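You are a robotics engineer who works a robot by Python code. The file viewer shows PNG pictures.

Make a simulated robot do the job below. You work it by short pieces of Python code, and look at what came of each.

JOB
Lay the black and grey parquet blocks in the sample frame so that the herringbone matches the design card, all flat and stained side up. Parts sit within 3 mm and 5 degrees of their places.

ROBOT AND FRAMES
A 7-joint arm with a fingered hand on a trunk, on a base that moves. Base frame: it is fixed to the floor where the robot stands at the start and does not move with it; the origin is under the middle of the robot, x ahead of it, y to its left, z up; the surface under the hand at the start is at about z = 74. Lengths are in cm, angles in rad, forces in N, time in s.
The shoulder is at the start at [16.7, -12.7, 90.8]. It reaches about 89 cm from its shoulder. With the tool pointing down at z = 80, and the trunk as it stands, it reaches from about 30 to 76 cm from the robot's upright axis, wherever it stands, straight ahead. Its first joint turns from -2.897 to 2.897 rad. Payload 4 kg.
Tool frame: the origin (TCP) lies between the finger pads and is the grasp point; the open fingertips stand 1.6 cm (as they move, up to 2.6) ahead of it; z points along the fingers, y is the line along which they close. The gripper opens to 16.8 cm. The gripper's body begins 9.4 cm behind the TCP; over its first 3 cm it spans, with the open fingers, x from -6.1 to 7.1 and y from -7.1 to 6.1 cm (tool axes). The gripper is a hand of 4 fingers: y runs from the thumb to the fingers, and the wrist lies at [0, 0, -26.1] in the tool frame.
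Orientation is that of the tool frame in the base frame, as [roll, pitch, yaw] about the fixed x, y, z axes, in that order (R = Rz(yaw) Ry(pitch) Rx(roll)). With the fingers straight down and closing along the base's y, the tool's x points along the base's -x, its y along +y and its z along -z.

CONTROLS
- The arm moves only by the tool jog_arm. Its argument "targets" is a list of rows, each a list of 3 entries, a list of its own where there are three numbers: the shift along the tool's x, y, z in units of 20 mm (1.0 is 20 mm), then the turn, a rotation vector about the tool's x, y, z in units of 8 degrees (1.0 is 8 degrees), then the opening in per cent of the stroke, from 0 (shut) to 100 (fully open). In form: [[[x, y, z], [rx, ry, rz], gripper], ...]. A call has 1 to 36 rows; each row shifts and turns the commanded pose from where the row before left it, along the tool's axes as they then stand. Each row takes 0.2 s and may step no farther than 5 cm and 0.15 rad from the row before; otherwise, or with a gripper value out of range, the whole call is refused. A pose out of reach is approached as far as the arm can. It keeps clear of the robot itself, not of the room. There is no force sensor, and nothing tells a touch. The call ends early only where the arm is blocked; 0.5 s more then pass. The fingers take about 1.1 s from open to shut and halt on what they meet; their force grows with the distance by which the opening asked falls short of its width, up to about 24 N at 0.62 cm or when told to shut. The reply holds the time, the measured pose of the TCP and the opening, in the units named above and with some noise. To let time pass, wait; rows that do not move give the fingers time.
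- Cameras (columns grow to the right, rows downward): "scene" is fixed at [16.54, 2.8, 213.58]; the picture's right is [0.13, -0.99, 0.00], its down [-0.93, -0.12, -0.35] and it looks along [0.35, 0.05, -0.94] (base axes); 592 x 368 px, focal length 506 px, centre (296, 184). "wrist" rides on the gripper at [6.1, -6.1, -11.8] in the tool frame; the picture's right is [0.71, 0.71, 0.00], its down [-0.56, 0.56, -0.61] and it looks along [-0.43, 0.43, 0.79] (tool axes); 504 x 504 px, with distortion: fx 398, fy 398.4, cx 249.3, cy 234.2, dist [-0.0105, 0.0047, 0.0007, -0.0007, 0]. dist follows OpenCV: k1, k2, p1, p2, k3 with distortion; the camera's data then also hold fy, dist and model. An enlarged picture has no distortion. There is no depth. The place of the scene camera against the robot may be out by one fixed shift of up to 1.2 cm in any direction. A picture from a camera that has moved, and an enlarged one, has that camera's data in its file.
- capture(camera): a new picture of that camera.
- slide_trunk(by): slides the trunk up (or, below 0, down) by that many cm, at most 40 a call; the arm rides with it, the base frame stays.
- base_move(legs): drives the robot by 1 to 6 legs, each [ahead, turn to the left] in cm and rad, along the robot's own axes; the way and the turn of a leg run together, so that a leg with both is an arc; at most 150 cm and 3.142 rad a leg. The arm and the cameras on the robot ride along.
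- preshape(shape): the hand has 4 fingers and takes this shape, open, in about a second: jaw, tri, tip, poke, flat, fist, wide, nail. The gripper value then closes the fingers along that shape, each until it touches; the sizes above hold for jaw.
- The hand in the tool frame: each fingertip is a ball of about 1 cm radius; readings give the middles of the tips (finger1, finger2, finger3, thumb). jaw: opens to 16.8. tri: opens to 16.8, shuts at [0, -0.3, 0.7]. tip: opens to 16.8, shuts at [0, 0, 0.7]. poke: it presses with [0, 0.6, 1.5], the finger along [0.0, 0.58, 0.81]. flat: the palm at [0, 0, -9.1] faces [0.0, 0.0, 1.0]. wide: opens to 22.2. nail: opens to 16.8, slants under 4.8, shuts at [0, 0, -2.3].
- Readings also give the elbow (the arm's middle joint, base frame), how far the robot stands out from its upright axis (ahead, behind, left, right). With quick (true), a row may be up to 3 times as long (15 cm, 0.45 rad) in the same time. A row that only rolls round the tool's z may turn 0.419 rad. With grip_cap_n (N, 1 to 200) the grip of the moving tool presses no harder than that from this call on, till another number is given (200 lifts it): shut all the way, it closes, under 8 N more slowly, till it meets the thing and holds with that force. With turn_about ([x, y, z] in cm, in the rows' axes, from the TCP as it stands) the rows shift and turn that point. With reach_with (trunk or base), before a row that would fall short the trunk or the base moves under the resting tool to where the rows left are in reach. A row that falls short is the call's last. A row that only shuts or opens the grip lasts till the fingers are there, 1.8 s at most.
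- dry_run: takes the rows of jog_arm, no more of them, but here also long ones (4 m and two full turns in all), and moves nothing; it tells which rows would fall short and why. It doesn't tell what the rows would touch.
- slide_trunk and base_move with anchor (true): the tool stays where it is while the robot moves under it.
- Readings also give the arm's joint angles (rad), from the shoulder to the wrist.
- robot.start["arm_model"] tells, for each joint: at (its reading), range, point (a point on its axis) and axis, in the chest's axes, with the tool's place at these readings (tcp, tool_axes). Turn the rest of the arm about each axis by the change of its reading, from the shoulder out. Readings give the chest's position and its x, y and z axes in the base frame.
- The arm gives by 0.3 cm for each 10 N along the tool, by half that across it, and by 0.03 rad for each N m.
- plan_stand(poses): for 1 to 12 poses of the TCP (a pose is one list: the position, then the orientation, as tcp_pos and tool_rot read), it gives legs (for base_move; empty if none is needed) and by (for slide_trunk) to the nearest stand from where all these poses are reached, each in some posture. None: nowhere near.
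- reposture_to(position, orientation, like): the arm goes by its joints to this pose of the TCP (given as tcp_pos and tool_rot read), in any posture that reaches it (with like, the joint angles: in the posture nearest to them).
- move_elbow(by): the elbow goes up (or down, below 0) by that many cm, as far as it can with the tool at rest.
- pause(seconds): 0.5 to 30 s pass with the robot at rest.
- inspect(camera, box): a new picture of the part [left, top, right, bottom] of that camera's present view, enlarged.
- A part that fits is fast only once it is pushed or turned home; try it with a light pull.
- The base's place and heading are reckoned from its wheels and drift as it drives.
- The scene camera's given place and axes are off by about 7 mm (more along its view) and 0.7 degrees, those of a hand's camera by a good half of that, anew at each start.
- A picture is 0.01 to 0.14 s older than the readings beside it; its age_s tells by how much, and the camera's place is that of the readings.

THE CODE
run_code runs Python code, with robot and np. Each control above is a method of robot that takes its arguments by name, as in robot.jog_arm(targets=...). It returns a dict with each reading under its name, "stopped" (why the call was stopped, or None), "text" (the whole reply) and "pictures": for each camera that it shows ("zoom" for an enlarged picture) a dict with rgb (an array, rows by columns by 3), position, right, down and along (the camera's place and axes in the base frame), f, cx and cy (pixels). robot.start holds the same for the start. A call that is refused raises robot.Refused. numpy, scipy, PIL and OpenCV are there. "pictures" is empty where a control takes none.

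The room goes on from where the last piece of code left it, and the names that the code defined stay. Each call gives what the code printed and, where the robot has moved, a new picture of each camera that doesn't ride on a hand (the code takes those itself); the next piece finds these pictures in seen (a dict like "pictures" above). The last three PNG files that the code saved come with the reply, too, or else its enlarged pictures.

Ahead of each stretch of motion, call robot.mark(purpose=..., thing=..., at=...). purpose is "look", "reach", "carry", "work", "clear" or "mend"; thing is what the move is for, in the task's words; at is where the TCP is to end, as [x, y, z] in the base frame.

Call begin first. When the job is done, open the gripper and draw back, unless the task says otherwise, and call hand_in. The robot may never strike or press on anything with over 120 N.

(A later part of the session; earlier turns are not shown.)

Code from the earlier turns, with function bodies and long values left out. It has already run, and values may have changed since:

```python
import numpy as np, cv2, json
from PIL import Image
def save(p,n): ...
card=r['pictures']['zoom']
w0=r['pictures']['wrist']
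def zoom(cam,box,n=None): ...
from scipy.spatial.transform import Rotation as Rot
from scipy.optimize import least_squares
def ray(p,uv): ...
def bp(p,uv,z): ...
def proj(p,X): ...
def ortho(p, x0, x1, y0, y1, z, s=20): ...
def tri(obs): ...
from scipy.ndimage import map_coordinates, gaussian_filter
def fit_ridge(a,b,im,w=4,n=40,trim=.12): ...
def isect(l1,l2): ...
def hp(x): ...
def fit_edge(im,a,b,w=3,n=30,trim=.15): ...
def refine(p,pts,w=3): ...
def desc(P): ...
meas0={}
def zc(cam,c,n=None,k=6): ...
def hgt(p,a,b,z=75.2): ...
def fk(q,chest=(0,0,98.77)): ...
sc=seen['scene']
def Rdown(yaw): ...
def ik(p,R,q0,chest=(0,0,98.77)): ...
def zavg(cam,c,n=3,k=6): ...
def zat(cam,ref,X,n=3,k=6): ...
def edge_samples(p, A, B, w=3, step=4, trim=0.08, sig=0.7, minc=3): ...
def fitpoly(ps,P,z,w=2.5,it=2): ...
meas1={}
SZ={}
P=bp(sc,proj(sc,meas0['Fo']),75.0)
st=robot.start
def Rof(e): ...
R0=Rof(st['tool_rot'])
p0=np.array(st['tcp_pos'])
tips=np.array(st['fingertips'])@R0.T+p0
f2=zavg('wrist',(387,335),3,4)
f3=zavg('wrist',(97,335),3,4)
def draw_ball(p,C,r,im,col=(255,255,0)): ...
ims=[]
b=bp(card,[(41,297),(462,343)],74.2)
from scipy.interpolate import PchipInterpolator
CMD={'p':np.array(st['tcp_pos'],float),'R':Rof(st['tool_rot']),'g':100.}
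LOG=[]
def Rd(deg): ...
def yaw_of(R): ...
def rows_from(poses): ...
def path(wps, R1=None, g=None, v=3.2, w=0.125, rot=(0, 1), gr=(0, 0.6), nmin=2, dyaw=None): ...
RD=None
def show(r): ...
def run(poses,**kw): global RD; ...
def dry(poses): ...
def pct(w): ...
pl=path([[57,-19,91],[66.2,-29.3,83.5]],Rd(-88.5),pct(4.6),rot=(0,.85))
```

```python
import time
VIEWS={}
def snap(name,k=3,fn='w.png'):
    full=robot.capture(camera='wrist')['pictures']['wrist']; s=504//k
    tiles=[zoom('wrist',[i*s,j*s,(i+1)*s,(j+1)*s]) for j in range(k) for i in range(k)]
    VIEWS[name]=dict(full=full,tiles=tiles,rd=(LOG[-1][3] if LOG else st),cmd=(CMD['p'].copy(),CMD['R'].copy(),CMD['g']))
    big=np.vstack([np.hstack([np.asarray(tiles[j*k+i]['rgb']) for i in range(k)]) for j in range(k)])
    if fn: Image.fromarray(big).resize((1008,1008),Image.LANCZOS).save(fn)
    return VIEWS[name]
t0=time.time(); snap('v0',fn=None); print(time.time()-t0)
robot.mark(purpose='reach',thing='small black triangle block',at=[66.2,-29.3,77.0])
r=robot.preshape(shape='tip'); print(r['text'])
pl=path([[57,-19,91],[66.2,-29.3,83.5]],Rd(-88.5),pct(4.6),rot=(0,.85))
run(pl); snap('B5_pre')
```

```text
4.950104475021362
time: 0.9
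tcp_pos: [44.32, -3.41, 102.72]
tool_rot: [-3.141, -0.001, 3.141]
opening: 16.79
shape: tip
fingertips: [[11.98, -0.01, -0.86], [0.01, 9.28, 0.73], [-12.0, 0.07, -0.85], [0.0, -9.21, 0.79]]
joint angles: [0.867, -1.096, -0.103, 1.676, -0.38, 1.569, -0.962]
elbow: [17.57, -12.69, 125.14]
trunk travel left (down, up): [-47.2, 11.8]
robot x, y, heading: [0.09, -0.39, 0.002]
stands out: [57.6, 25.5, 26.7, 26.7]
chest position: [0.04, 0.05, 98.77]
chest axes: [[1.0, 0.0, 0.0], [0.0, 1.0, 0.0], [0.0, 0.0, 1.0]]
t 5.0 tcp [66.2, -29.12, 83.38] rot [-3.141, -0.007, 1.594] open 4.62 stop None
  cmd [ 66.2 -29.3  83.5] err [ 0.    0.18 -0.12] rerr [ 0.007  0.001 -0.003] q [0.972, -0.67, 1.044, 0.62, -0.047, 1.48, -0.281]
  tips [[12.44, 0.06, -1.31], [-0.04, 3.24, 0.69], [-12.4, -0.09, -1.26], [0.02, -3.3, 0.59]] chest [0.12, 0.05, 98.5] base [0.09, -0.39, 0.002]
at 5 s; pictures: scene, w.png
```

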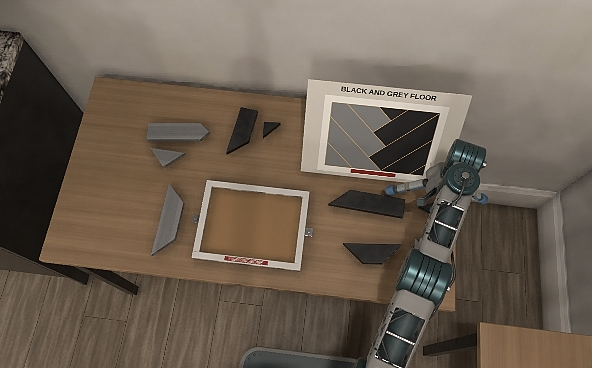

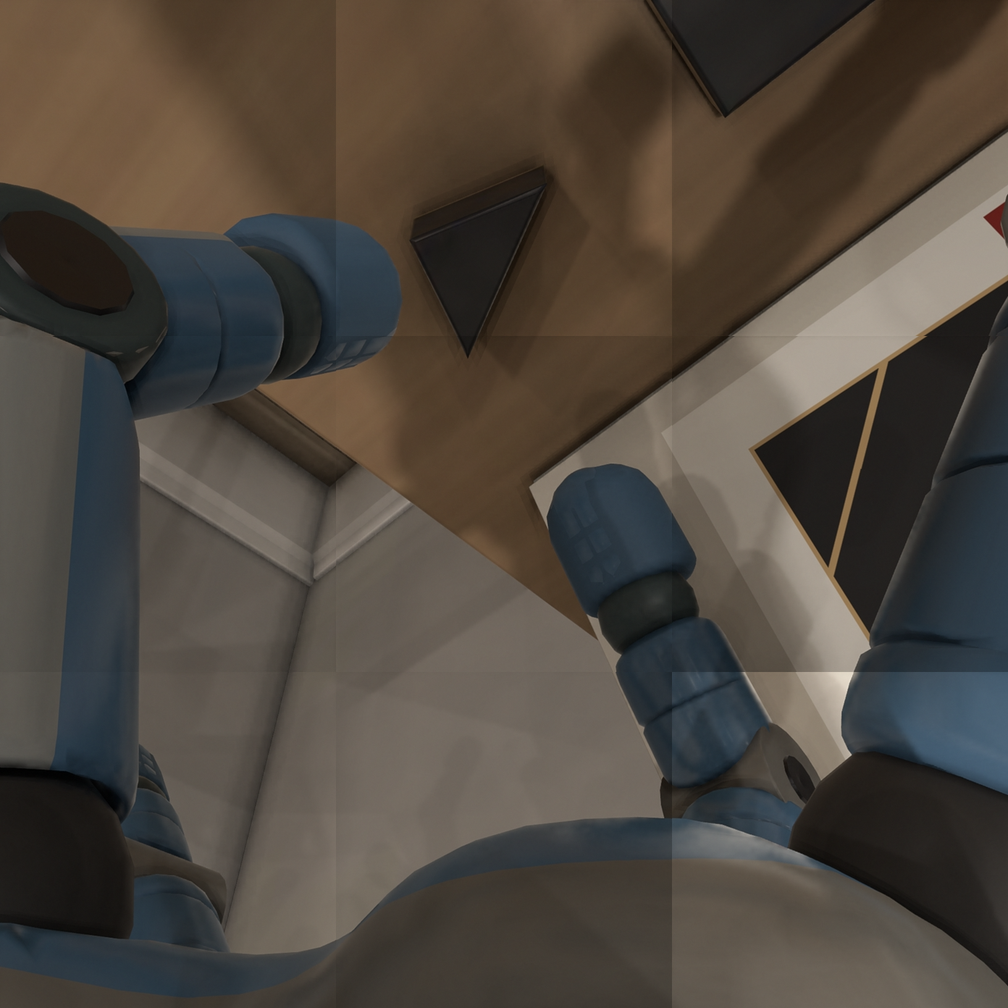

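```python
sc=seen['scene']
for k,pts in {'B3':[(328,202),(349,189),(405,198),(403,217)],'B4':[(343,243),(402,244),(382,263),(361,262)]}.items():
    P=bp(sc,pts,75.5); ps=[zat('scene',sc,P.mean(0))]; SZ[k]=ps
    P=fitpoly(ps,P,75.5,w=6,it=1); meas1[k]=fitpoly(ps,P,75.5,w=2.5); print(k); desc(meas1[k])
P=np.c_[meas1['Fo'],np.full(4,75.)]; SZ['F']=[zat('scene',sc,.75*x+.25*P.mean(0)) for x in P]
def design(par):
    W,Hh,s0,t0,pt,d=par; q=d*np.sqrt(2)
    S_=[s0+i*pt for i in range(4)]; T_=[t0+i*pt for i in range(4)]
    l=(1,0,-d);r=(1,0,-(W-d));b=(0,1,-d);t=(0,1,-(Hh-d))
    sp=lambda i:(1,1,-(S_[i]+q)); sm=lambda i:(1,1,-(S_[i]-q)); tp=lambda i:(1,-1,-(T_[i]+q)); tm=lambda i:(1,-1,-(T_[i]-q))
    D={'G1':[l,b,sm(0)],'G2':[l,sp(0),b,sm(1)],'G3':[l,sp(1),tm(1),sm(2),t],'G4':[sp(2),tm(0),sm(3),t],
       'B1':[sp(3),tm(0),t],'B2':[sp(2),tm(1),t,tp(0)],'B3':[sp(1),tm(2),r,tp(1)],'B4':[b,tm(3),r,tp(2)],'B5':[b,r,tp(3)]}
    out={}
    for k,Ls in D.items():
        P=np.array([isect(np.array(Ls[i-1],float),np.array(Ls[i],float)) for i in range(len(Ls))])-[W/2,Hh/2]
        out[k]=np.c_[P[:,1],-P[:,0]]   # frame axes: x = up the card, y = to the left
    return out
def cen(P):
    x,y=P[:,0],P[:,1];x1,y1=np.roll(x,-1),np.roll(y,-1);c=x*y1-x1*y;return np.array([((x+x1)*c).sum(),((y+y1)*c).sum()])/(3*c.sum())
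def R2(a): return np.array([[np.cos(a),-np.sin(a)],[np.sin(a),np.cos(a)]])
def area(P): return .5*(P[:,0]*np.roll(P[:,1],-1)-np.roll(P[:,0],-1)*P[:,1]).sum()
par0=np.array([26.7,19.5,7.6,-.62,7.85,.045]); DES=design(par0)
def match(D,M):
    M=np.array(M)[:,:2]
    if area(M)<0: M=M[::-1]
    best=None; c=cen(D)
    for s in range(len(M)):
        Q=np.roll(M,s,0); a=D-D.mean(0); b=Q-Q.mean(0); th=np.arctan2((a[:,0]*b[:,1]-a[:,1]*b[:,0]).sum(),(a*b).sum())
        e=np.abs(a@R2(th).T-b).max(); t=Q.mean(0)+R2(th)@(c-D.mean(0))
        if best is None or e<best[0]: best=(e,np.r_[t,th])
    return best
POSE={}
for k in DES:
    e,ps=match(DES[k],meas1[k]); POSE[k]=ps; print(k,round(area(DES[k]),1),round(e,2),ps[:2],np.degrees(ps[2]).round(1),'target',cen(DES[k]))
save(dict(rgb=np.clip(SZ['B3'][0]['rgb'],0,255)),'a.png');save(dict(rgb=np.clip(SZ['B4'][0]['rgb'],0,255)),'b.png');save(sc,'c.png')
```

```text
B3
 pts [[63.51, -0.08], [68.66, -5.88], [67.73, -22.28], [62.37, -21.99]]
 len [ 7.75 16.43  5.37 21.94]  ang [-48.4 -93.2 176.9  87. ]
B4
 pts [[52.46, -5.29], [54.26, -22.1], [48.3, -17.06], [47.69, -11.21]]
 len [16.91  7.81  5.87  7.6 ]  ang [-83.9 139.7  96.   51.2]
G1 27.7 0.04 [72.284 49.241] 43.5 target [-7.223 10.823]
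G2 88.3 0.06 [53.05  44.121] 134.1 target [-3.77  7.37]
G3 95.2 0.08 [80.634 47.953] -127.6 target [2.533 6.248]
G4 42.5 0.03 [ 49.955 -27.792] -48.2 target [6.842 3.168]
B1 12.3 0.03 [85.704 20.148] -130.5 target [ 8.536 -1.915]
B2 72.8 0.08 [84.429 28.016] -141.4 target [ 4.926 -4.895]
B3 102.9 0.2 [ 65.44  -12.487] 131.9 target [-0.77  -6.598]
B4 58.7 0.4 [ 51.138 -13.869] -39.1 target [-5.576 -9.176]
B5 6.5 0.05 [ 66.349 -29.084] -20.8 target [ -8.5 -12.1]
at 5 s; pictures: a.png, b.png, c.png
```

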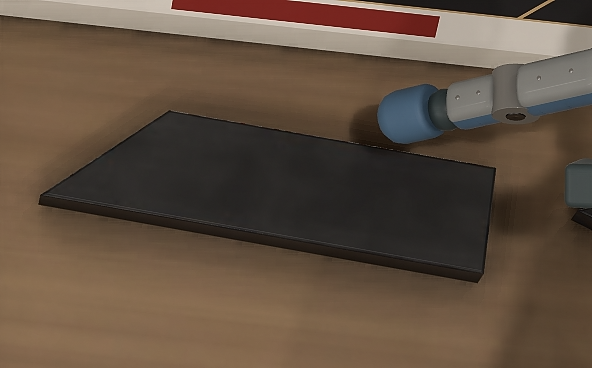

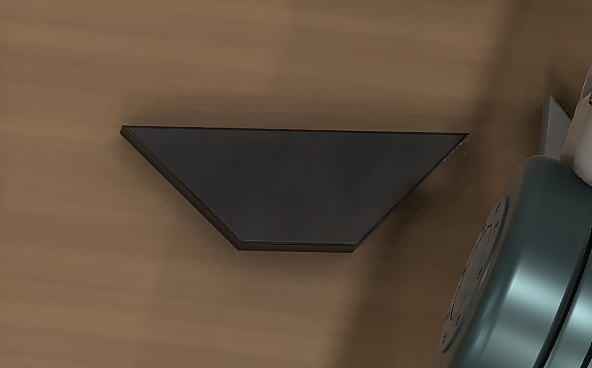

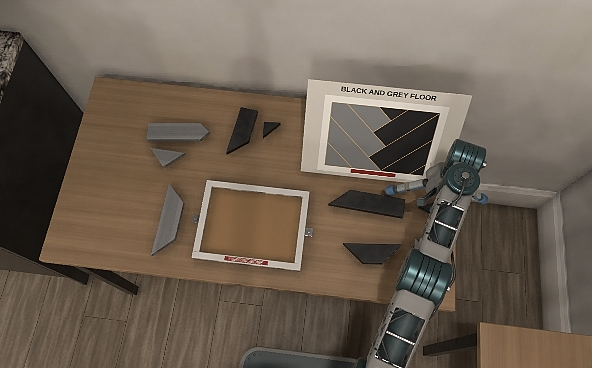

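```python
def camRC(p): return np.array([p['right'],p['down'],p['along']],float).T, np.array(p['position'],float)
def ortho_n(R):
    u,s,vt=np.linalg.svd(R); return u@vt
def corr(p,c6,e6=None):
    R,C=camRC(p); R=ortho_n(R); C=C+R@c6[3:]; R=R@Rot.from_rotvec(c6[:3]).as_matrix()
    if e6 is not None: R=Rot.from_rotvec(e6[:3]).as_matrix()@R; C=C+e6[3:]
    return R,C
def withcam(p,R,C):
    prep(p); q=dict(p); q['right'],q['down'],q['along']=R.T; q['position']=C; return q
def prep(p):
    if '_im' not in p: p['_im']=gaussian_filter(np.asarray(p['rgb'],np.float32),(.8,.8,0))
def samples(p,A,B,w=3,step=6,trim=.06,minc=2.0):
    im=p['_im']; R,C=camRC(p)
    if min((A-C)@R[:,2],(B-C)@R[:,2])<2: return np.zeros((0,2))
    a,b=proj(p,[A,B]); Lp=np.linalg.norm(b-a)
    if Lp<10: return np.zeros((0,2))
    n=int(np.clip(Lp/step,4,400)); tr=min(max(trim*.3,(w+3)/Lp),.4); ts=np.linspace(tr,1-tr,n); c=a+ts[:,None]*(b-a)
    d=(b-a)/Lp; nn=np.array([-d[1],d[0]]); m=w*np.abs(nn)+4
    c=c[(c[:,0]>m[0])&(c[:,1]>m[1])&(c[:,0]<im.shape[1]-m[0]-1)&(c[:,1]<im.shape[0]-m[1]-1)]
    if len(c)==0: return np.zeros((0,2))
    s=np.arange(-w-.5,w+.51,.25); q=c[:,None,:]+s[None,:,None]*nn
    V=[cv2.remap(im,(q[...,0]+o*d[0]).astype(np.float32),(q[...,1]+o*d[1]).astype(np.float32),cv2.INTER_LINEAR) for o in (-3,-1.5,0,1.5,3)]
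    v=np.mean(V,0); g=np.linalg.norm(v[:,4:]-v[:,:-4],axis=-1); s2=s[2:-2]
    gt=np.linalg.norm(V[4]-V[0],axis=-1)[:,2:-2]/6
    g=gaussian_filter(g,(0,1.5),mode='nearest'); i=g.argmax(1); ar=np.arange(len(i)); gm=g[ar,i]
    blue=((v[...,2]-v[...,0])>0.18*v[...,2]+3).any(1)
    ok=(i>0)&(i<len(s2)-1)&(gm>minc)&(gt[ar,i]<.2*gm)&~blue
    i=np.clip(i,1,len(s2)-2); y0,y1,y2=g[ar,i-1],g[ar,i],g[ar,i+1]; off=.25*.5*(y0-y2)/(y0-2*y1+y2-1e-9)
    return (c+(s2[i]+off)[:,None]*nn)[ok]
TH=1.5
def prism(P,pose,ztop,th):
    Q=(P-cen(P))@R2(pose[2]).T+pose[:2]; n=len(P)
    return np.vstack([np.c_[Q,np.full(n,ztop)],np.c_[Q,np.full(n,ztop-th)]])
def prism_edges(V,C,inner=False,bottom=True):
    n=len(V)//2; E=[]; vis=[]
    up=V[0]-V[n]
    for i in range(n):
        j=(i+1)%n; nr=np.cross(V[j]-V[i],up); vis.append(nr@(C-V[i])/np.linalg.norm(nr)/np.linalg.norm(C-V[i]))
    for i in range(n):
        j=(i+1)%n
        if vis[i]<=0: E.append((i,j))
        else:
            if bottom: E.append((n+i,n+j))
            if inner and vis[i]>.2: E.append((i,j))
    return E
def frameV(fp,dims,zt):
    Hi,Wi,rail,h=dims; S_=np.array([[1,1],[-1,1],[-1,-1],[1,-1]])
    I=S_*[Hi/2,Wi/2]; O=S_*[Hi/2+rail,Wi/2+rail]; f=lambda P,z:np.c_[P@R2(fp[2]).T+fp[:2],np.full(4,z)]
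    return np.vstack([f(O,zt+h),f(O,zt),f(I,zt+h),f(I,zt+.02)])
def frame_edges(V,C):
    E=[]
    for i in range(4):
        j=(i+1)%4; nr=np.cross(V[j]-V[i],[0,0,1.]); nr/=np.linalg.norm(nr)
        vo=nr@(C-V[i])/np.linalg.norm(C-V[i]); vi=-nr@(C-V[8+i])/np.linalg.norm(C-V[8+i])
        if vo<=0: E.append((i,j))
        elif vo>.25: E.append((i,j))
        if vi<=0 or vi>.25: E.append((8+i,8+j))
    return E
def lineres(R,C,f,xn,A,B):
    nr=np.cross(R.T@(A-C),R.T@(B-C)); return f*(xn@nr)/np.linalg.norm(nr[:2])
def normpts(p,uv): return np.c_[(uv[:,0]-p['cx'])/p['f'],(uv[:,1]-p['cy'])/p['f'],np.ones(len(uv))]
# parameter store
PAR={'scene':np.zeros(6),'hand':np.zeros(6),'zt':np.array([74.]),'F':np.array([54.89,20.46,np.radians(.55)]),'dims':np.array([19.66,26.79,1.8,1.0]),'des':par0.copy(),'th':np.array([1.5])}
PRI={'scene':(np.zeros(6),np.array([.01]*3+[.6,.6,1.])),'hand':(np.zeros(6),np.array([.006]*3+[.3]*3)),'zt':(np.array([74.]),np.array([.5])),
 'dims':(PAR['dims'].copy(),np.array([.3,.3,.05,.05])),'des':(par0.copy(),np.array([.2,.2,.15,.15,.1,.05])),'th':(np.array([1.5]),np.array([.03]))}
for k in POSE: PAR['p_'+k]=POSE[k].copy()
def objV(o,P):
    if o[0]=='F': return frameV(P[o],P['dims'],P['zt'][0])
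    D=design_c(P['des']); return prism(D[o[2:4]],P[o],P['zt'][0]+P['th'][0],P['th'][0])
_dc={}
def design_c(par):
    k=par.tobytes()
    if k not in _dc:
        if len(_dc)>200:_dc.clear()
        _dc[k]=design(par)
    return _dc[k]
def camof(v,P):
    if v=='scene': return corr(sc,P['scene'])
    return corr(VIEWS[v]['full'],P['hand'],P.get('e_'+v))
OBS={}
def collect(v,o,imgs=None,w=3,inner=False,edges=None,bottom=True):
    R,C=camof(v,PAR); V=objV(o,PAR)
    E=edges if edges is not None else (frame_edges(V,C) if o[0]=='F' else prism_edges(V,C,inner,bottom))
    imgs=VIEWS[v]['tiles'] if imgs is None else imgs; out=[]
    for e in E:
        X=[]
        for p in imgs:
            uv=samples(withcam(p,R,C),V[e[0]],V[e[1]],w)
            if len(uv): X.append(normpts(p,uv))
        if X and sum(map(len,X))>=4:
            X=np.vstack(X); X=X[np.linspace(0,len(X)-1,min(len(X),40)).astype(int)]; out.append((e,X,imgs[0]['f']))
    OBS[(v,o)]=out; return out
def solve(free,keys=None,fs=.7,sig=3.,verbose=True):
    keys=list(OBS) if keys is None else keys
    sl={};n=0
    for k in free: sl[k]=slice(n,n+len(PAR[k])); n+=len(PAR[k])
    x0=np.concatenate([PAR[k] for k in free])
    def res(x,det=False):
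        P=dict(PAR); P.update({k:x[s] for k,s in sl.items()}); cams={};Vs={};out=[];dd={}
        for (v,o) in keys:
            if v not in cams: cams[v]=camof(v,P)
            if o not in Vs: Vs[o]=objV(o,P)
            R,C=cams[v];Vc=(Vs[o]-C)@R
            for e,X,f in OBS[(v,o)]:
                a,b=Vc[e[0]],Vc[e[1]]; nr=np.array([a[1]*b[2]-a[2]*b[1],a[2]*b[0]-a[0]*b[2],a[0]*b[1]-a[1]*b[0]])
                r=f*(X@nr)/np.hypot(nr[0],nr[1])
                if det: dd.setdefault((v,o),[]).append((e,len(r),round(float(np.median(r)),1),round(float(np.median(np.abs(r-np.median(r)))),1)))
                out.append(np.sign(r)*fs*np.sqrt(np.log1p((r/fs)**2))/sig)
        if det: return dd
        for k in free:
            if k in PRI: out.append((P[k]-PRI[k][0])/PRI[k][1])
        return np.concatenate(out)
    r=least_squares(res,x0,x_scale='jac',max_nfev=40,diff_step=None)
    for k,s in sl.items(): PAR[k]=r.x[s].copy()
    try: sd=np.sqrt(np.diag(np.linalg.inv(r.jac.T@r.jac)))
    except: sd=np.zeros(n)
    if verbose:
        for k in free: print(k,np.round(PAR[k],4).tolist(),'+-',np.round(sd[sl[k]],3).tolist())
        if verbose>1:
            for k,d in res(r.x,True).items(): print(k,d)
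    return r
def overlay(v,objs,fn,imgs=None,extra=()):
    R,C=camof(v,PAR); tl=VIEWS[v]['tiles'] if imgs is None else imgs; ims=[]
    for p in tl:
        q=withcam(p,R,C); im=np.clip(255*(np.asarray(p['rgb'],np.float32)/255)**.7,0,255).astype(np.uint8).copy()
        for o in list(objs)+list(extra):
            if isinstance(o,str): V=objV(o,PAR); E=frame_edges(V,C) if o[0]=='F' else prism_edges(V,C,True); col=(0,255,0)
            else: V=o; E=prism_edges(V,C,True); col=(255,255,0)
            for e in E:
                X=V[e[0]]+np.linspace(0,1,int(np.linalg.norm(V[e[1]]-V[e[0]])*5))[:,None]*(V[e[1]]-V[e[0]]); X=X[(X-C)@R[:,2]>2]
                if len(X):
                    for u in proj(q,X):
                        if abs(u).max()<2000: cv2.circle(im,tuple(np.round(u*8).astype(int)),8,col,-1,cv2.LINE_AA,3)
        ims.append(im)
    if imgs is None:
        k=int(round(len(ims)**.5)); big=np.vstack([np.hstack(ims[j*k:(j+1)*k]) for j in range(k)]); Image.fromarray(big).resize((1134,1134),Image.LANCZOS).save(fn)
    else: Image.fromarray(np.hstack(ims)).save(fn)
PAR['p_B4'][:2]+=[.05,-.05]
for w in (5,2.5):
    for k in DES: collect('scene','p_'+k,SZ[k],w)
    collect('scene','F',SZ['F'],w)
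    solve(['F']+['p_'+k for k in DES]+(['des','dims'] if w<3 else []),verbose=2 if w<3 else 0)
overlay('v0',['F']+['p_'+k for k in DES],'a.png'); overlay('B5_pre',['p_B5','p_B3'],'b.png')
```

```text
F [54.8835, 20.4691, 0.0096] +- [0.021, 0.023, 0.002]
p_G1 [72.2852, 49.2336, 0.7593] +- [0.024, 0.041, 0.008]
p_G2 [53.0383, 44.1121, 2.3389] +- [0.044, 0.016, 0.004]
p_G3 [80.6373, 47.9467, -2.2292] +- [0.022, 0.035, 0.005]
p_G4 [49.9456, -27.7862, -0.843] +- [0.03, 0.019, 0.006]
p_B1 [85.6949, 20.1194, -2.2822] +- [0.041, 0.038, 0.015]
p_B2 [84.3953, 28.0384, -2.4702] +- [0.035, 0.02, 0.004]
p_B3 [65.402, -12.6662, 2.2998] +- [0.017, 0.033, 0.003]
p_B4 [51.1133, -14.1422, -0.6783] +- [0.019, 0.045, 0.005]
p_B5 [66.3278, -29.0702, -0.3674] +- [0.033, 0.044, 0.02]
des [26.6166, 19.4816, 7.5875, -0.6521, 7.8287, 0.03] +- [0.082, 0.096, 0.044, 0.093, 0.03, 0.012]
dims [19.6799, 26.7868, 1.7932, 1.0] +- [0.033, 0.044, 0.029, 0.05]
('scene', 'p_G1') [((3, 4), 21, -0.1, 0.1), ((4, 5), 21, -0.1, 0.2), ((2, 0), 34, -0.0, 0.2)]
('scene', 'p_G2') [((4, 5), 26, 0.1, 0.1), ((5, 6), 40, 0.1, 0.1), ((2, 3), 23, 0.1, 0.3), ((3, 0), 40, 0.2, 0.2)]
('scene', 'p_G3') [((0, 1), 11, -0.2, 0.3), ((1, 2), 40, -0.2, 0.1), ((2, 3), 16, -0.1, 0.1), ((8, 9), 40, -0.3, 0.1), ((9, 5), 10, -0.3, 0.1)]
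('scene', 'p_G4') [((4, 5), 36, 0.0, 0.1), ((5, 6), 17, -0.0, 0.1), ((2, 3), 17, 0.0, 0.1), ((3, 0), 28, -0.1, 0.2)]
('scene', 'p_B1') [((0, 1), 16, 0.2, 0.1), ((1, 2), 14, 0.2, 0.0), ((5, 3), 21, 0.2, 0.0)]
('scene', 'p_B2') [((0, 1), 17, -0.1, 0.1), ((1, 2), 40, 0.1, 0.1), ((6, 7), 25, -0.1, 0.0), ((7, 4), 30, 0.1, 0.0)]
('scene', 'p_B3') [((0, 1), 16, -0.0, 0.1), ((1, 2), 40, -0.0, 0.2), ((2, 3), 25, -0.0, 0.1), ((7, 4), 40, -0.1, 0.0)]
('scene', 'p_B4') [((4, 5), 27, 0.0, 0.0), ((5, 6), 18, 0.5, 0.1), ((6, 7), 24, -0.1, 0.8), ((3, 0), 40, 0.2, 0.1)]
('scene', 'p_B5') [((3, 4), 12, 0.0, 0.0), ((1, 2), 11, 0.0, 0.1), ((2, 0), 17, 0.0, 0.1)]
('scene', 'F') [((0, 1), 40, -0.0, 0.1), ((9, 10), 40, -0.0, 0.1), ((10, 11), 40, -0.0, 0.0), ((3, 0), 40, -0.0, 0.0), ((11, 8), 40, 0.0, 0.0)]
at 5 s; pictures: a.png, b.png
```

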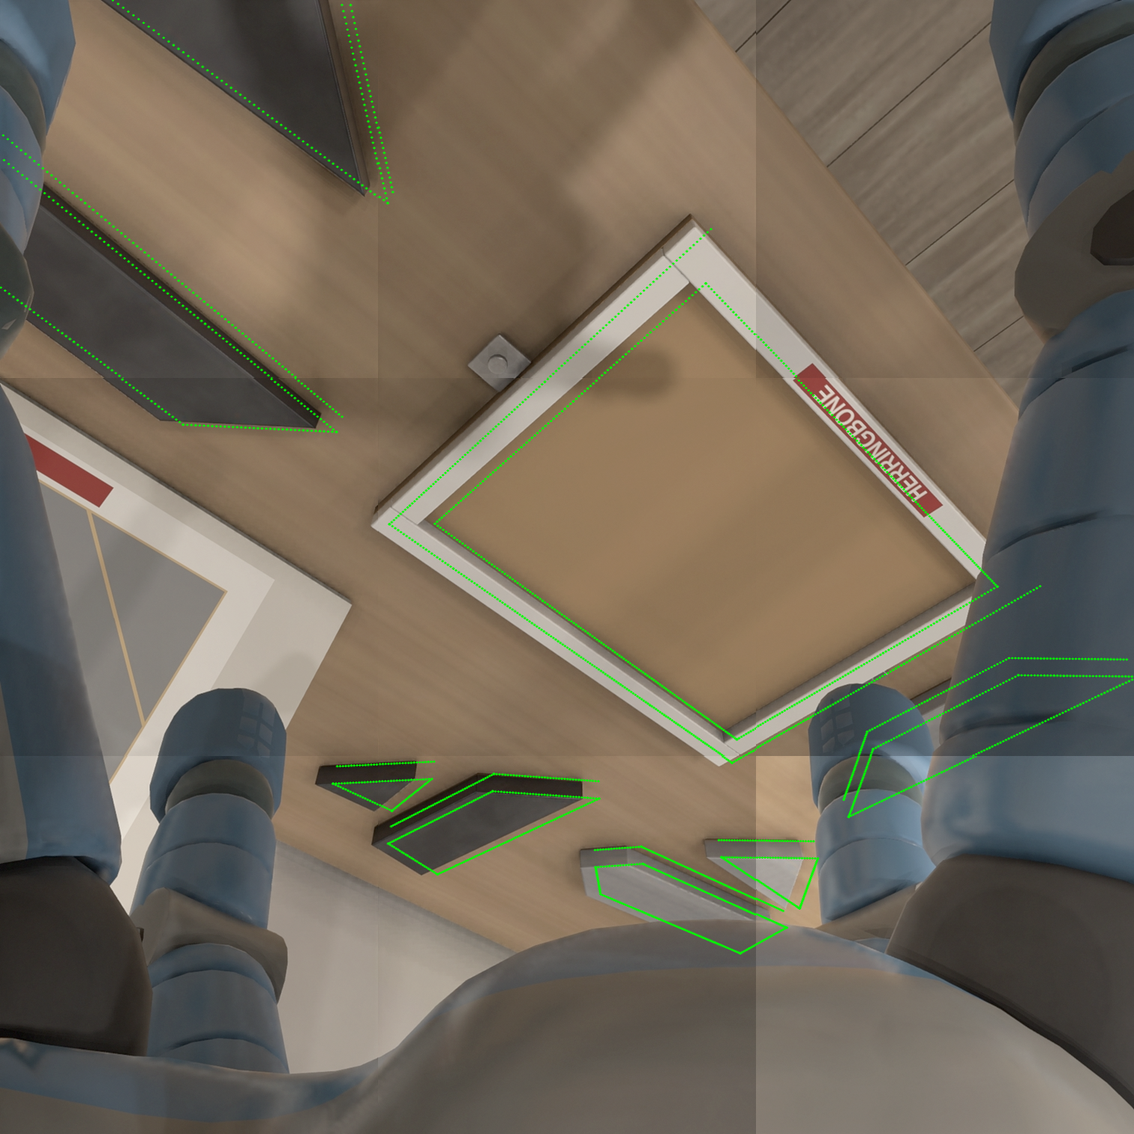

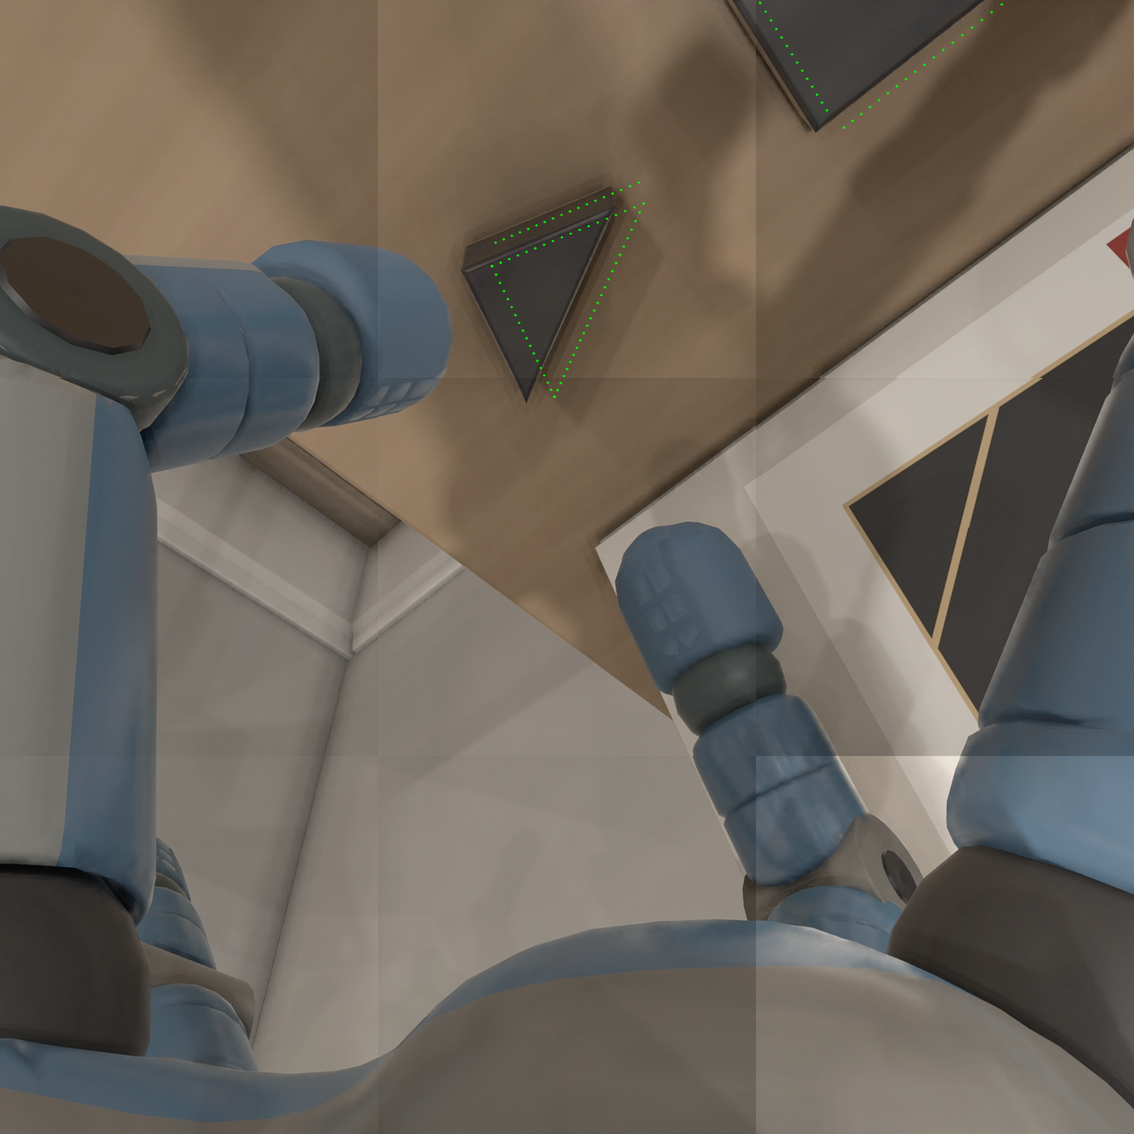

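```python
def mos2n(v,uv,size=1134):
    tl=VIEWS[v]['tiles'];k=int(round(len(tl)**.5)); u=(np.array(uv,float)+.5)*(504*k/size); i,j=int(u[0]//504),int(u[1]//504)
    return normpts(tl[j*k+i],(u-[i*504,j*504]-.5)[None])[0]
def seed(v,corrs,free):
    items=[]
    R,C=camof(v,PAR)
    for o,uv in corrs:
        xn=mos2n(v,uv); V=objV(o,PAR); n=4 if o[0]=='F' else len(V)//2
        Vc=(V[:n]-C)@R; i=np.linalg.norm(Vc[:,:2]/Vc[:,2:]-xn[:2],axis=1).argmin(); items.append((o,i,xn))
    x0=PAR[free].copy()
    def f(x):
        P=dict(PAR);P[free]=x;R,C=camof(v,P);out=[]
        for o,i,xn in items:
            c=(objV(o,P)[i]-C)@R; out.append((c[:2]/c[2]-xn[:2])*1194)
        if len(x)==6: out.append((x-x0)/np.array([.01]*3+[.5]*3))
        return np.concatenate(out)
    r=least_squares(f,x0);PAR[free]=r.x;print('seed',r.x,r.fun.round(1))
def newview(v):
    PAR['e_'+v]=np.zeros(6); PRI['e_'+v]=(np.zeros(6),np.array([.0007]*3+[.025]*3))
newview('v0');newview('B5_pre')
seed('v0',[('p_B4',(365,194)),('p_B3',(317,428)),('p_B3',(162,420)),('F',(697,220)),('F',(371,524)),('F',(720,766)),('p_B2',(582,798)),('p_B2',(422,875))],'e_v0')
seed('B5_pre',[('p_B5',(462,270)),('p_B5',(617,206)),('p_B5',(527,402)),('p_B3',(817,131))],'e_B5_pre')
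SEEN={'v0':['F','p_B4','p_B3','p_B2','p_B1','p_G1','p_G3'],'B5_pre':['p_B5','p_B3']}
ALL=lambda:['scene','hand','zt','th','F','dims','des']+[k for k in PAR if k[:2] in('p_','e_')]
for w in (4,2.5):
    for v in SEEN:
        for o in SEEN[v]: collect(v,o,w=w)
    t0=time.time(); 
    if w>3: solve(ALL(),fs=8,verbose=0)
    solve(ALL(),verbose=2 if w<3 else 0); print(time.time()-t0)
overlay('v0',['F']+['p_'+k for k in DES],'a.png'); overlay('B5_pre',['p_B5','p_B3'],'b.png')
```

```text
seed [ 0.002  0.001  0.007 -0.058  0.702 -0.523] [ 1.3  0.2 -0.8 -0.8 -2.7 -0.9 -0.5  3.4  0.4 -2.9 -1.  -2.7  4.1  2.3  0.3  0.9  0.2  0.1  0.7 -0.1  1.4 -1. ]
seed [ 0.01  -0.005  0.008  0.315  0.184 -0.316] [ 0.7 -0.7 -1.6  0.8  0.4  0.   0.6 -0.2  1.  -0.5  0.8  0.6  0.4 -0.6]
6.789875030517578
scene [0.0011, 0.003, 0.0047, -0.2052, -0.1792, -0.4271] +- [0.003, 0.003, 0.005, 0.454, 0.471, 0.48]
hand [-0.0039, 0.0027, -0.0009, 0.4853, 0.0887, 0.2829] +- [0.002, 0.003, 0.004, 0.103, 0.172, 0.205]
zt [74.3281] +- [0.284]
th [1.48] +- [0.026]
F [55.1706, 20.353, 0.0069] +- [0.242, 0.186, 0.005]
dims [19.7354, 26.8005, 1.7921, 1.11] +- [0.082, 0.113, 0.022, 0.044]
des [26.6421, 19.5121, 7.5908, -0.6447, 7.8382, 0.029] +- [0.103, 0.101, 0.048, 0.088, 0.032, 0.013]
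p_G1 [72.7677, 49.0307, 0.7543] +- [0.4, 0.322, 0.009]
p_G2 [53.466, 44.0176, 2.3338] +- [0.355, 0.271, 0.006]
p_G3 [81.1305, 47.713, -2.2348] +- [0.41, 0.34, 0.007]
p_G4 [49.9994, -27.9544, -0.8482] +- [0.068, 0.065, 0.008]
p_B1 [86.0715, 19.8135, -2.2864] +- [0.301, 0.273, 0.015]
p_B2 [84.8093, 27.7591, -2.4743] +- [0.331, 0.287, 0.006]
p_B3 [65.5483, -12.91, 2.2942] +- [0.126, 0.127, 0.005]
p_B4 [51.237, -14.3135, -0.6817] +- [0.085, 0.077, 0.006]
p_B5 [66.4245, -29.337, -0.3734] +- [0.11, 0.125, 0.008]
e_v0 [-0.0, -0.0, 0.0002, -0.0027, 0.0011, -0.005] +- [0.001, 0.001, 0.001, 0.025, 0.025, 0.025]
e_B5_pre [0.0, -0.0001, -0.0001, 0.0025, -0.0015, 0.0038] +- [0.001, 0.001, 0.001, 0.025, 0.025, 0.025]
('scene', 'p_G1') [((3, 4), 21, 0.0, 0.1), ((4, 5), 21, -0.2, 0.2), ((2, 0), 34, 0.2, 0.2)]
('scene', 'p_G2') [((4, 5), 26, 0.1, 0.1), ((5, 6), 40, 0.1, 0.1), ((2, 3), 23, 0.2, 0.3), ((3, 0), 40, 0.2, 0.2)]
('scene', 'p_G3') [((0, 1), 11, -0.1, 0.3), ((1, 2), 40, -0.1, 0.1), ((2, 3), 16, -0.2, 0.1), ((8, 9), 40, -0.3, 0.2), ((9, 5), 10, -0.5, 0.1)]
('scene', 'p_G4') [((4, 5), 36, -0.0, 0.1), ((5, 6), 17, -0.1, 0.1), ((2, 3), 17, 0.1, 0.1), ((3, 0), 28, -0.1, 0.2)]
('scene', 'p_B1') [((0, 1), 16, 0.0, 0.1), ((1, 2), 14, 0.4, 0.0), ((5, 3), 21, 0.1, 0.0)]
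('scene', 'p_B2') [((0, 1), 17, -0.3, 0.1), ((1, 2), 40, 0.2, 0.1), ((6, 7), 25, -0.1, 0.0), ((7, 4), 30, 0.1, 0.0)]
('scene', 'p_B3') [((0, 1), 16, -0.1, 0.1), ((1, 2), 40, 0.3, 0.2), ((2, 3), 25, 0.4, 0.1), ((7, 4), 40, -0.2, 0.0)]
('scene', 'p_B4') [((4, 5), 27, 0.3, 0.0), ((5, 6), 18, 0.4, 0.1), ((6, 7), 24, -0.0, 0.6), ((3, 0), 40, 0.3, 0.2)]
('scene', 'p_B5') [((3, 4), 12, 0.6, 0.0), ((1, 2), 11, 0.3, 0.1), ((2, 0), 17, -0.2, 0.1)]
('scene', 'F') [((0, 1), 40, -0.6, 0.4), ((9, 10), 40, -0.2, 0.2), ((10, 11), 40, 0.5, 0.2), ((3, 0), 40, -0.5, 0.2), ((11, 8), 40, -0.5, 0.2)]
('v0', 'F') [((0, 1), 40, 0.6, 0.4), ((8, 9), 40, 0.3, 0.5), ((9, 10), 40, 0.1, 0.1), ((2, 3), 40, -0.1, 0.5), ((10, 11), 40, -0.4, 0.2), ((3, 0), 40, 1.0, 0.0), ((11, 8), 40, 0.4, 0.0)]
('v0', 'p_B4') [((4, 5), 31, -0.1, 0.1), ((3, 0), 40, 0.0, 0.1)]
('v0', 'p_B3') [((1, 2), 34, -0.4, 0.1), ((2, 3), 34, -0.4, 0.3), ((7, 4), 40, -0.1, 0.1)]
('v0', 'p_B2') [((0, 1), 10, 0.5, 0.0), ((1, 2), 39, -0.1, 0.4), ((7, 4), 24, 0.9, 0.3)]
('v0', 'p_B1') [((0, 1), 14, 0.7, 0.1), ((1, 2), 9, -0.1, 0.2), ((5, 3), 20, 1.5, 0.2)]
('v0', 'p_G1') [((0, 1), 11, -0.3, 0.1), ((4, 5), 18, 1.8, 0.1), ((2, 0), 17, -0.8, 0.0)]
('v0', 'p_G3') [((0, 1), 6, -0.9, 0.0), ((1, 2), 15, 0.1, 0.0), ((8, 9), 23, 0.5, 0.1), ((9, 5), 4, 0.5, 0.1)]
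('B5_pre', 'p_B5') [((3, 4), 34, -0.1, 0.1), ((1, 2), 30, -0.1, 0.3), ((2, 0), 36, 0.1, 0.2)]
('B5_pre', 'p_B3') [((4, 5), 24, -0.0, 0.0), ((1, 2), 40, -0.1, 0.2)]
10.460641145706177
at 5 s; pictures: a.png, b.png
```

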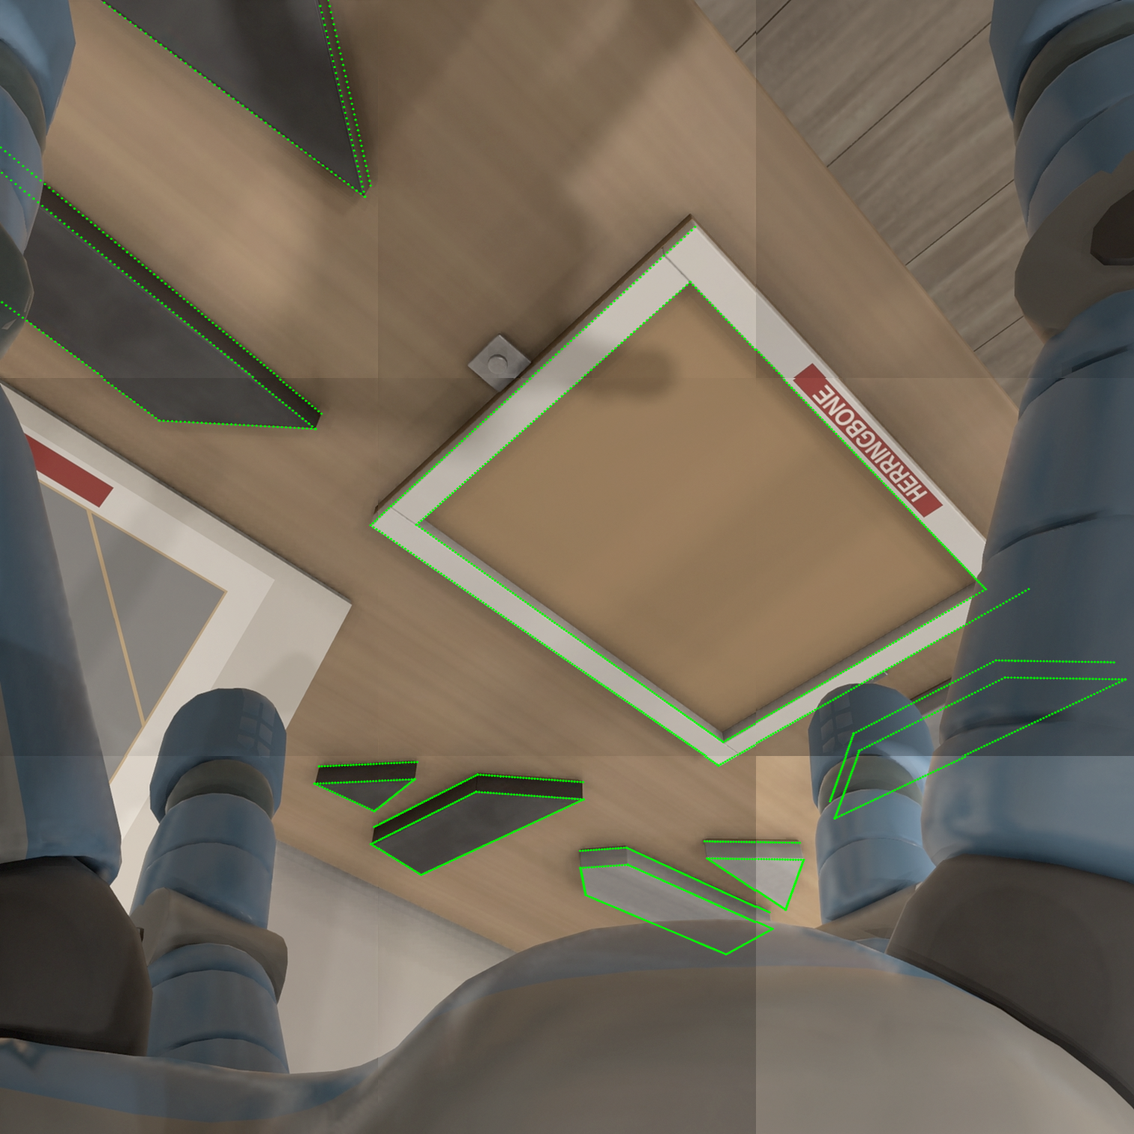

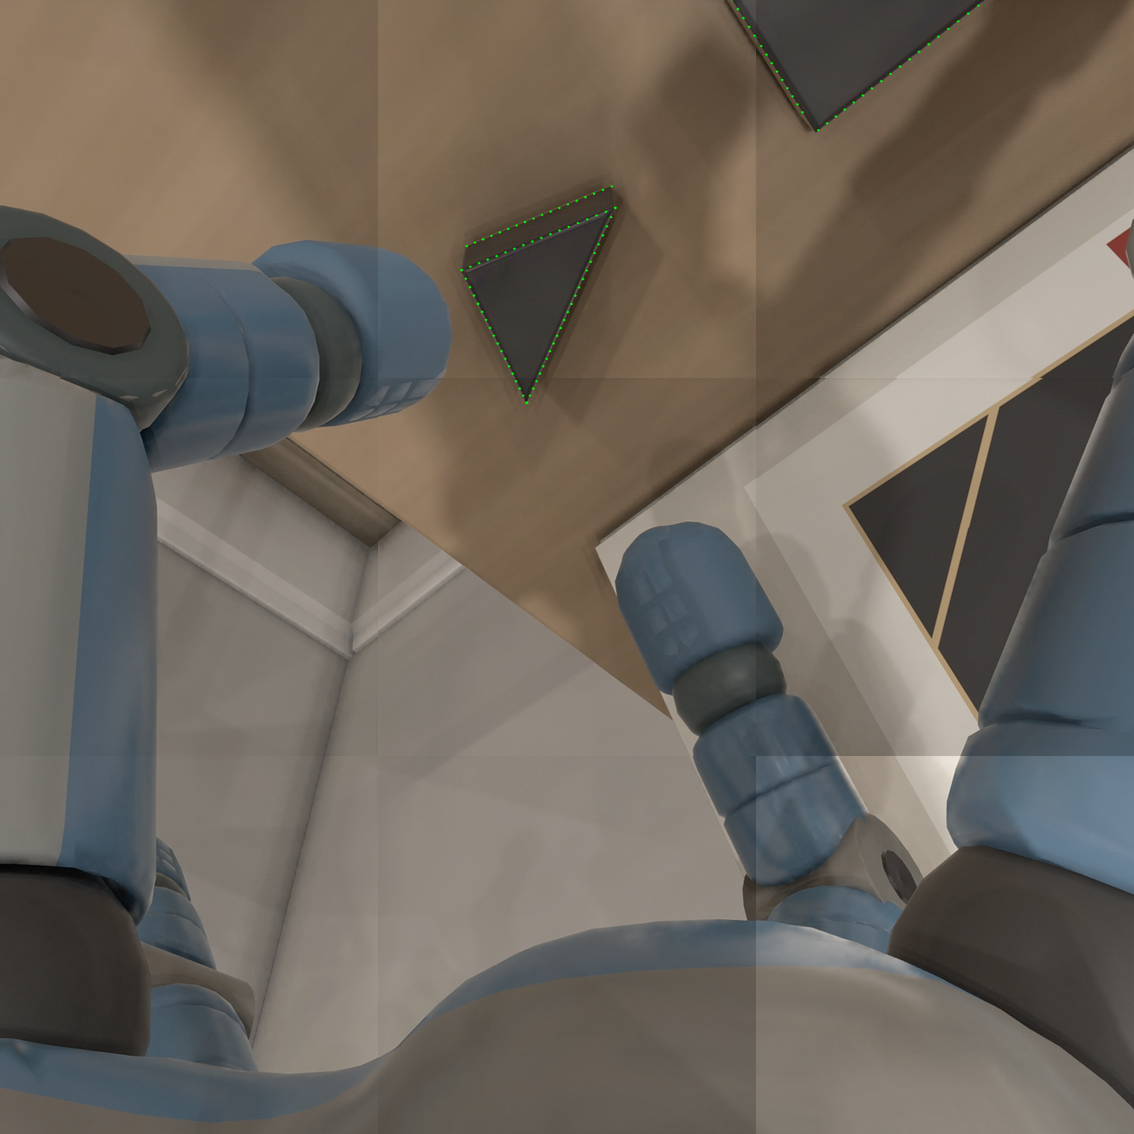

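```python
print([(t['f'],t['cx'],t['cy']) for t in VIEWS['v0']['tiles']])
EXTRA=[]
def solve(free,keys=None,fs=.7,sig=2.,verbose=True,it=12):
    keys=list(OBS) if keys is None else keys
    keys=[k for k in keys if OBS[k]]
    sl={};n=0
    for k in free: sl[k]=slice(n,n+len(PAR[k])); n+=len(PAR[k])
    x=np.concatenate([PAR[k] for k in free])
    pk={}
    for key in keys:
        ob=OBS[key]; pk[key]=(np.array([e for e,X,f in ob]),np.vstack([X for e,X,f in ob]),np.concatenate([[i]*len(X) for i,(e,X,f) in enumerate(ob)]),ob[0][2])
    off=np.r_[0,np.cumsum([len(pk[k][1]) for k in keys])]
    def dep(key,k):
        v,o=key
        if k==o or k=='e_'+v: return True
        if k=='scene': return v.startswith('scene')
        if k=='hand': return not v.startswith('scene')
        if k=='dims': return o[0]=='F'
        if k in('des','th'): return o[0]!='F'
        if k.startswith('base'): return True
        return k in('zt','tilt')
    def rkeys(P,ks):
        cams={};Vs={};out=[]
        for key in ks:
            v,o=key
            if v not in cams: cams[v]=camof(v,P)
            if o not in Vs: Vs[o]=objV(o,P)
            R,C=cams[v];Vc=(Vs[o]-C)@R; E,X,ix,f=pk[key]
            nr=np.cross(Vc[E[:,0]],Vc[E[:,1]]); nr/=np.hypot(nr[:,0],nr[:,1])[:,None]; out.append(f*(X*nr[ix]).sum(1))
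        return out
    def mk(x):
        P=dict(PAR); P.update({k:x[s] for k,s in sl.items()}); return P
    def pri(P): return np.concatenate([(P[k]-PRI[k][0])/PRI[k][1] for k in free if k in PRI]+[f(P) for f in EXTRA]+[np.zeros(1)])
    for _ in range(it):
        P=mk(x); r=np.concatenate(rkeys(P,keys)); rp=pri(P); J=np.zeros((len(r),n)); Jp=np.zeros((len(rp),n))
        for k in free:
            ids=[i for i,key in enumerate(keys) if dep(key,k)]
            for j in range(sl[k].start,sl[k].stop):
                x2=x.copy();x2[j]+=1e-5;P2=mk(x2)
                for i,rr in zip(ids,rkeys(P2,[keys[i] for i in ids])): J[off[i]:off[i+1],j]=(rr-r[off[i]:off[i+1]])/1e-5
                Jp[:,j]=(pri(P2)-rp)/1e-5
        dx=np.zeros(n)
        for _2 in range(8):
            wt=1/(1+((r+J@dx)/fs)**2)/sig**2; A=J.T@(J*wt[:,None])+Jp.T@Jp+1e-6*np.eye(n); dx=-np.linalg.solve(A,J.T@(wt*r)+Jp.T@rp)
        x=x+dx
        if np.abs(dx).max()<3e-4: break
    for k,s in sl.items(): PAR[k]=x[s].copy()
    sd=np.sqrt(np.diag(np.linalg.inv(A)))
    if verbose:
        for k in free:
            if verbose>1 or not k.startswith('e_'): print(k,np.round(PAR[k],4).tolist(),'+-',np.round(sd[sl[k]],3).tolist())
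        if verbose>1:
            for key,rr in zip(keys,rkeys(PAR,keys)):
                E,X,ix,f=pk[key]; print(key,' '.join('%d-%d:%d/%.1f'%(e[0],e[1],(ix==i).sum(),np.median(rr[ix==i])) for i,e in enumerate(E)))
    return {k:sd[s] for k,s in sl.items()}
t0=time.time()
for v in SEEN:
    for o in SEEN[v]: collect(v,o,w=3)
solve(ALL(),verbose=2); print(time.time()-t0)
```

```text
[(1185.3, 745.7, 701.0), (1187.1, 243.4, 701.2), (1181.1, -257.8, 700.1), (1189.6, 746.9, 199.0), (1193.3, 243.6, 198.6), (1184.7, -258.2, 199.1), (1188.9, 746.7, -303.6), (1189.6, 243.2, -304.0), (1183.4, -258.2, -302.0)]
scene [0.0014, 0.0037, 0.0041, -0.2945, -0.1103, -0.4016] +- [0.003, 0.003, 0.005, 0.382, 0.412, 0.438]
hand [-0.003, 0.0034, -0.0005, 0.4606, 0.1148, 0.2767] +- [0.001, 0.003, 0.004, 0.089, 0.168, 0.204]
zt [74.2924] +- [0.274]
th [1.4715] +- [0.023]
F [55.1281, 20.3182, 0.007] +- [0.236, 0.169, 0.005]
dims [19.7102, 26.7698, 1.7951, 1.196] +- [0.07, 0.096, 0.014, 0.037]
des [26.6251, 19.5081, 7.584, -0.657, 7.8353, 0.0251] +- [0.088, 0.084, 0.037, 0.067, 0.027, 0.009]
p_G1 [72.7351, 49.0171, 0.755] +- [0.385, 0.29, 0.007]
p_G2 [53.4359, 43.9994, 2.3343] +- [0.347, 0.241, 0.005]
p_G3 [81.101, 47.7081, -2.2337] +- [0.391, 0.31, 0.006]
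p_G4 [50.0084, -27.9745, -0.848] +- [0.054, 0.057, 0.006]
p_B1 [86.0607, 19.8139, -2.2859] +- [0.279, 0.26, 0.01]
p_B2 [84.7915, 27.7586, -2.4738] +- [0.31, 0.271, 0.005]
p_B3 [65.5561, -12.9127, 2.2951] +- [0.113, 0.124, 0.005]
p_B4 [51.2385, -14.3236, -0.6813] +- [0.079, 0.069, 0.005]
p_B5 [66.4347, -29.3586, -0.3724] +- [0.096, 0.122, 0.006]
e_v0 [-0.0, -0.0, 0.0002, -0.0026, 0.001, -0.0051] +- [0.001, 0.001, 0.001, 0.025, 0.025, 0.025]
e_B5_pre [0.0, -0.0001, -0.0002, 0.0025, -0.0016, 0.0041] +- [0.001, 0.001, 0.001, 0.025, 0.025, 0.025]
('scene', 'p_G1') 3-4:21/-0.0 4-5:21/-0.2 2-0:34/0.2
('scene', 'p_G2') 4-5:26/0.1 5-6:40/0.1 2-3:23/0.2 3-0:40/0.2
('scene', 'p_G3') 0-1:11/-0.0 1-2:40/-0.1 2-3:16/-0.2 8-9:40/-0.3 9-5:10/-0.5
('scene', 'p_G4') 4-5:36/-0.0 5-6:17/-0.1 2-3:17/0.0 3-0:28/-0.1
('scene', 'p_B1') 0-1:16/0.0 1-2:14/0.3 5-3:21/0.1
('scene', 'p_B2') 0-1:17/-0.2 1-2:40/0.2 6-7:25/-0.1 7-4:30/0.1
('scene', 'p_B3') 0-1:16/0.1 1-2:40/0.3 2-3:25/0.3 7-4:40/-0.2
('scene', 'p_B4') 4-5:27/0.1 5-6:18/0.4 6-7:24/-0.1 3-0:40/0.3
('scene', 'p_B5') 3-4:12/0.4 1-2:11/0.0 2-0:17/-0.2
('scene', 'F') 0-1:40/-0.3 9-10:40/-0.1 10-11:40/0.3 3-0:40/-0.4 11-8:40/-0.3
('v0', 'F') 0-1:40/0.3 8-9:40/0.1 9-10:40/0.1 2-3:40/-0.1 10-11:40/-0.2 3-0:40/0.7 11-8:40/0.2
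('v0', 'p_B4') 4-5:24/-0.1 3-0:40/0.0
('v0', 'p_B3') 1-2:33/-0.4 2-3:34/-0.2 7-4:40/-0.1
('v0', 'p_B2') 0-1:10/0.5 1-2:39/-0.0 6-7:5/2.7 7-4:23/0.9
('v0', 'p_B1') 0-1:14/0.6 1-2:9/-0.1 5-3:20/1.5
('v0', 'p_G1') 0-1:11/-0.1 4-5:19/1.4 2-0:17/-0.5
('v0', 'p_G3') 0-1:6/-0.8 1-2:15/0.2 8-9:21/0.4
('B5_pre', 'p_B5') 3-4:34/-0.1 1-2:30/-0.1 2-0:40/0.1
('B5_pre', 'p_B3') 4-5:23/-0.0 1-2:40/-0.1
0.6800980567932129
at 5 s; pictures: none, as the robot has not moved
```

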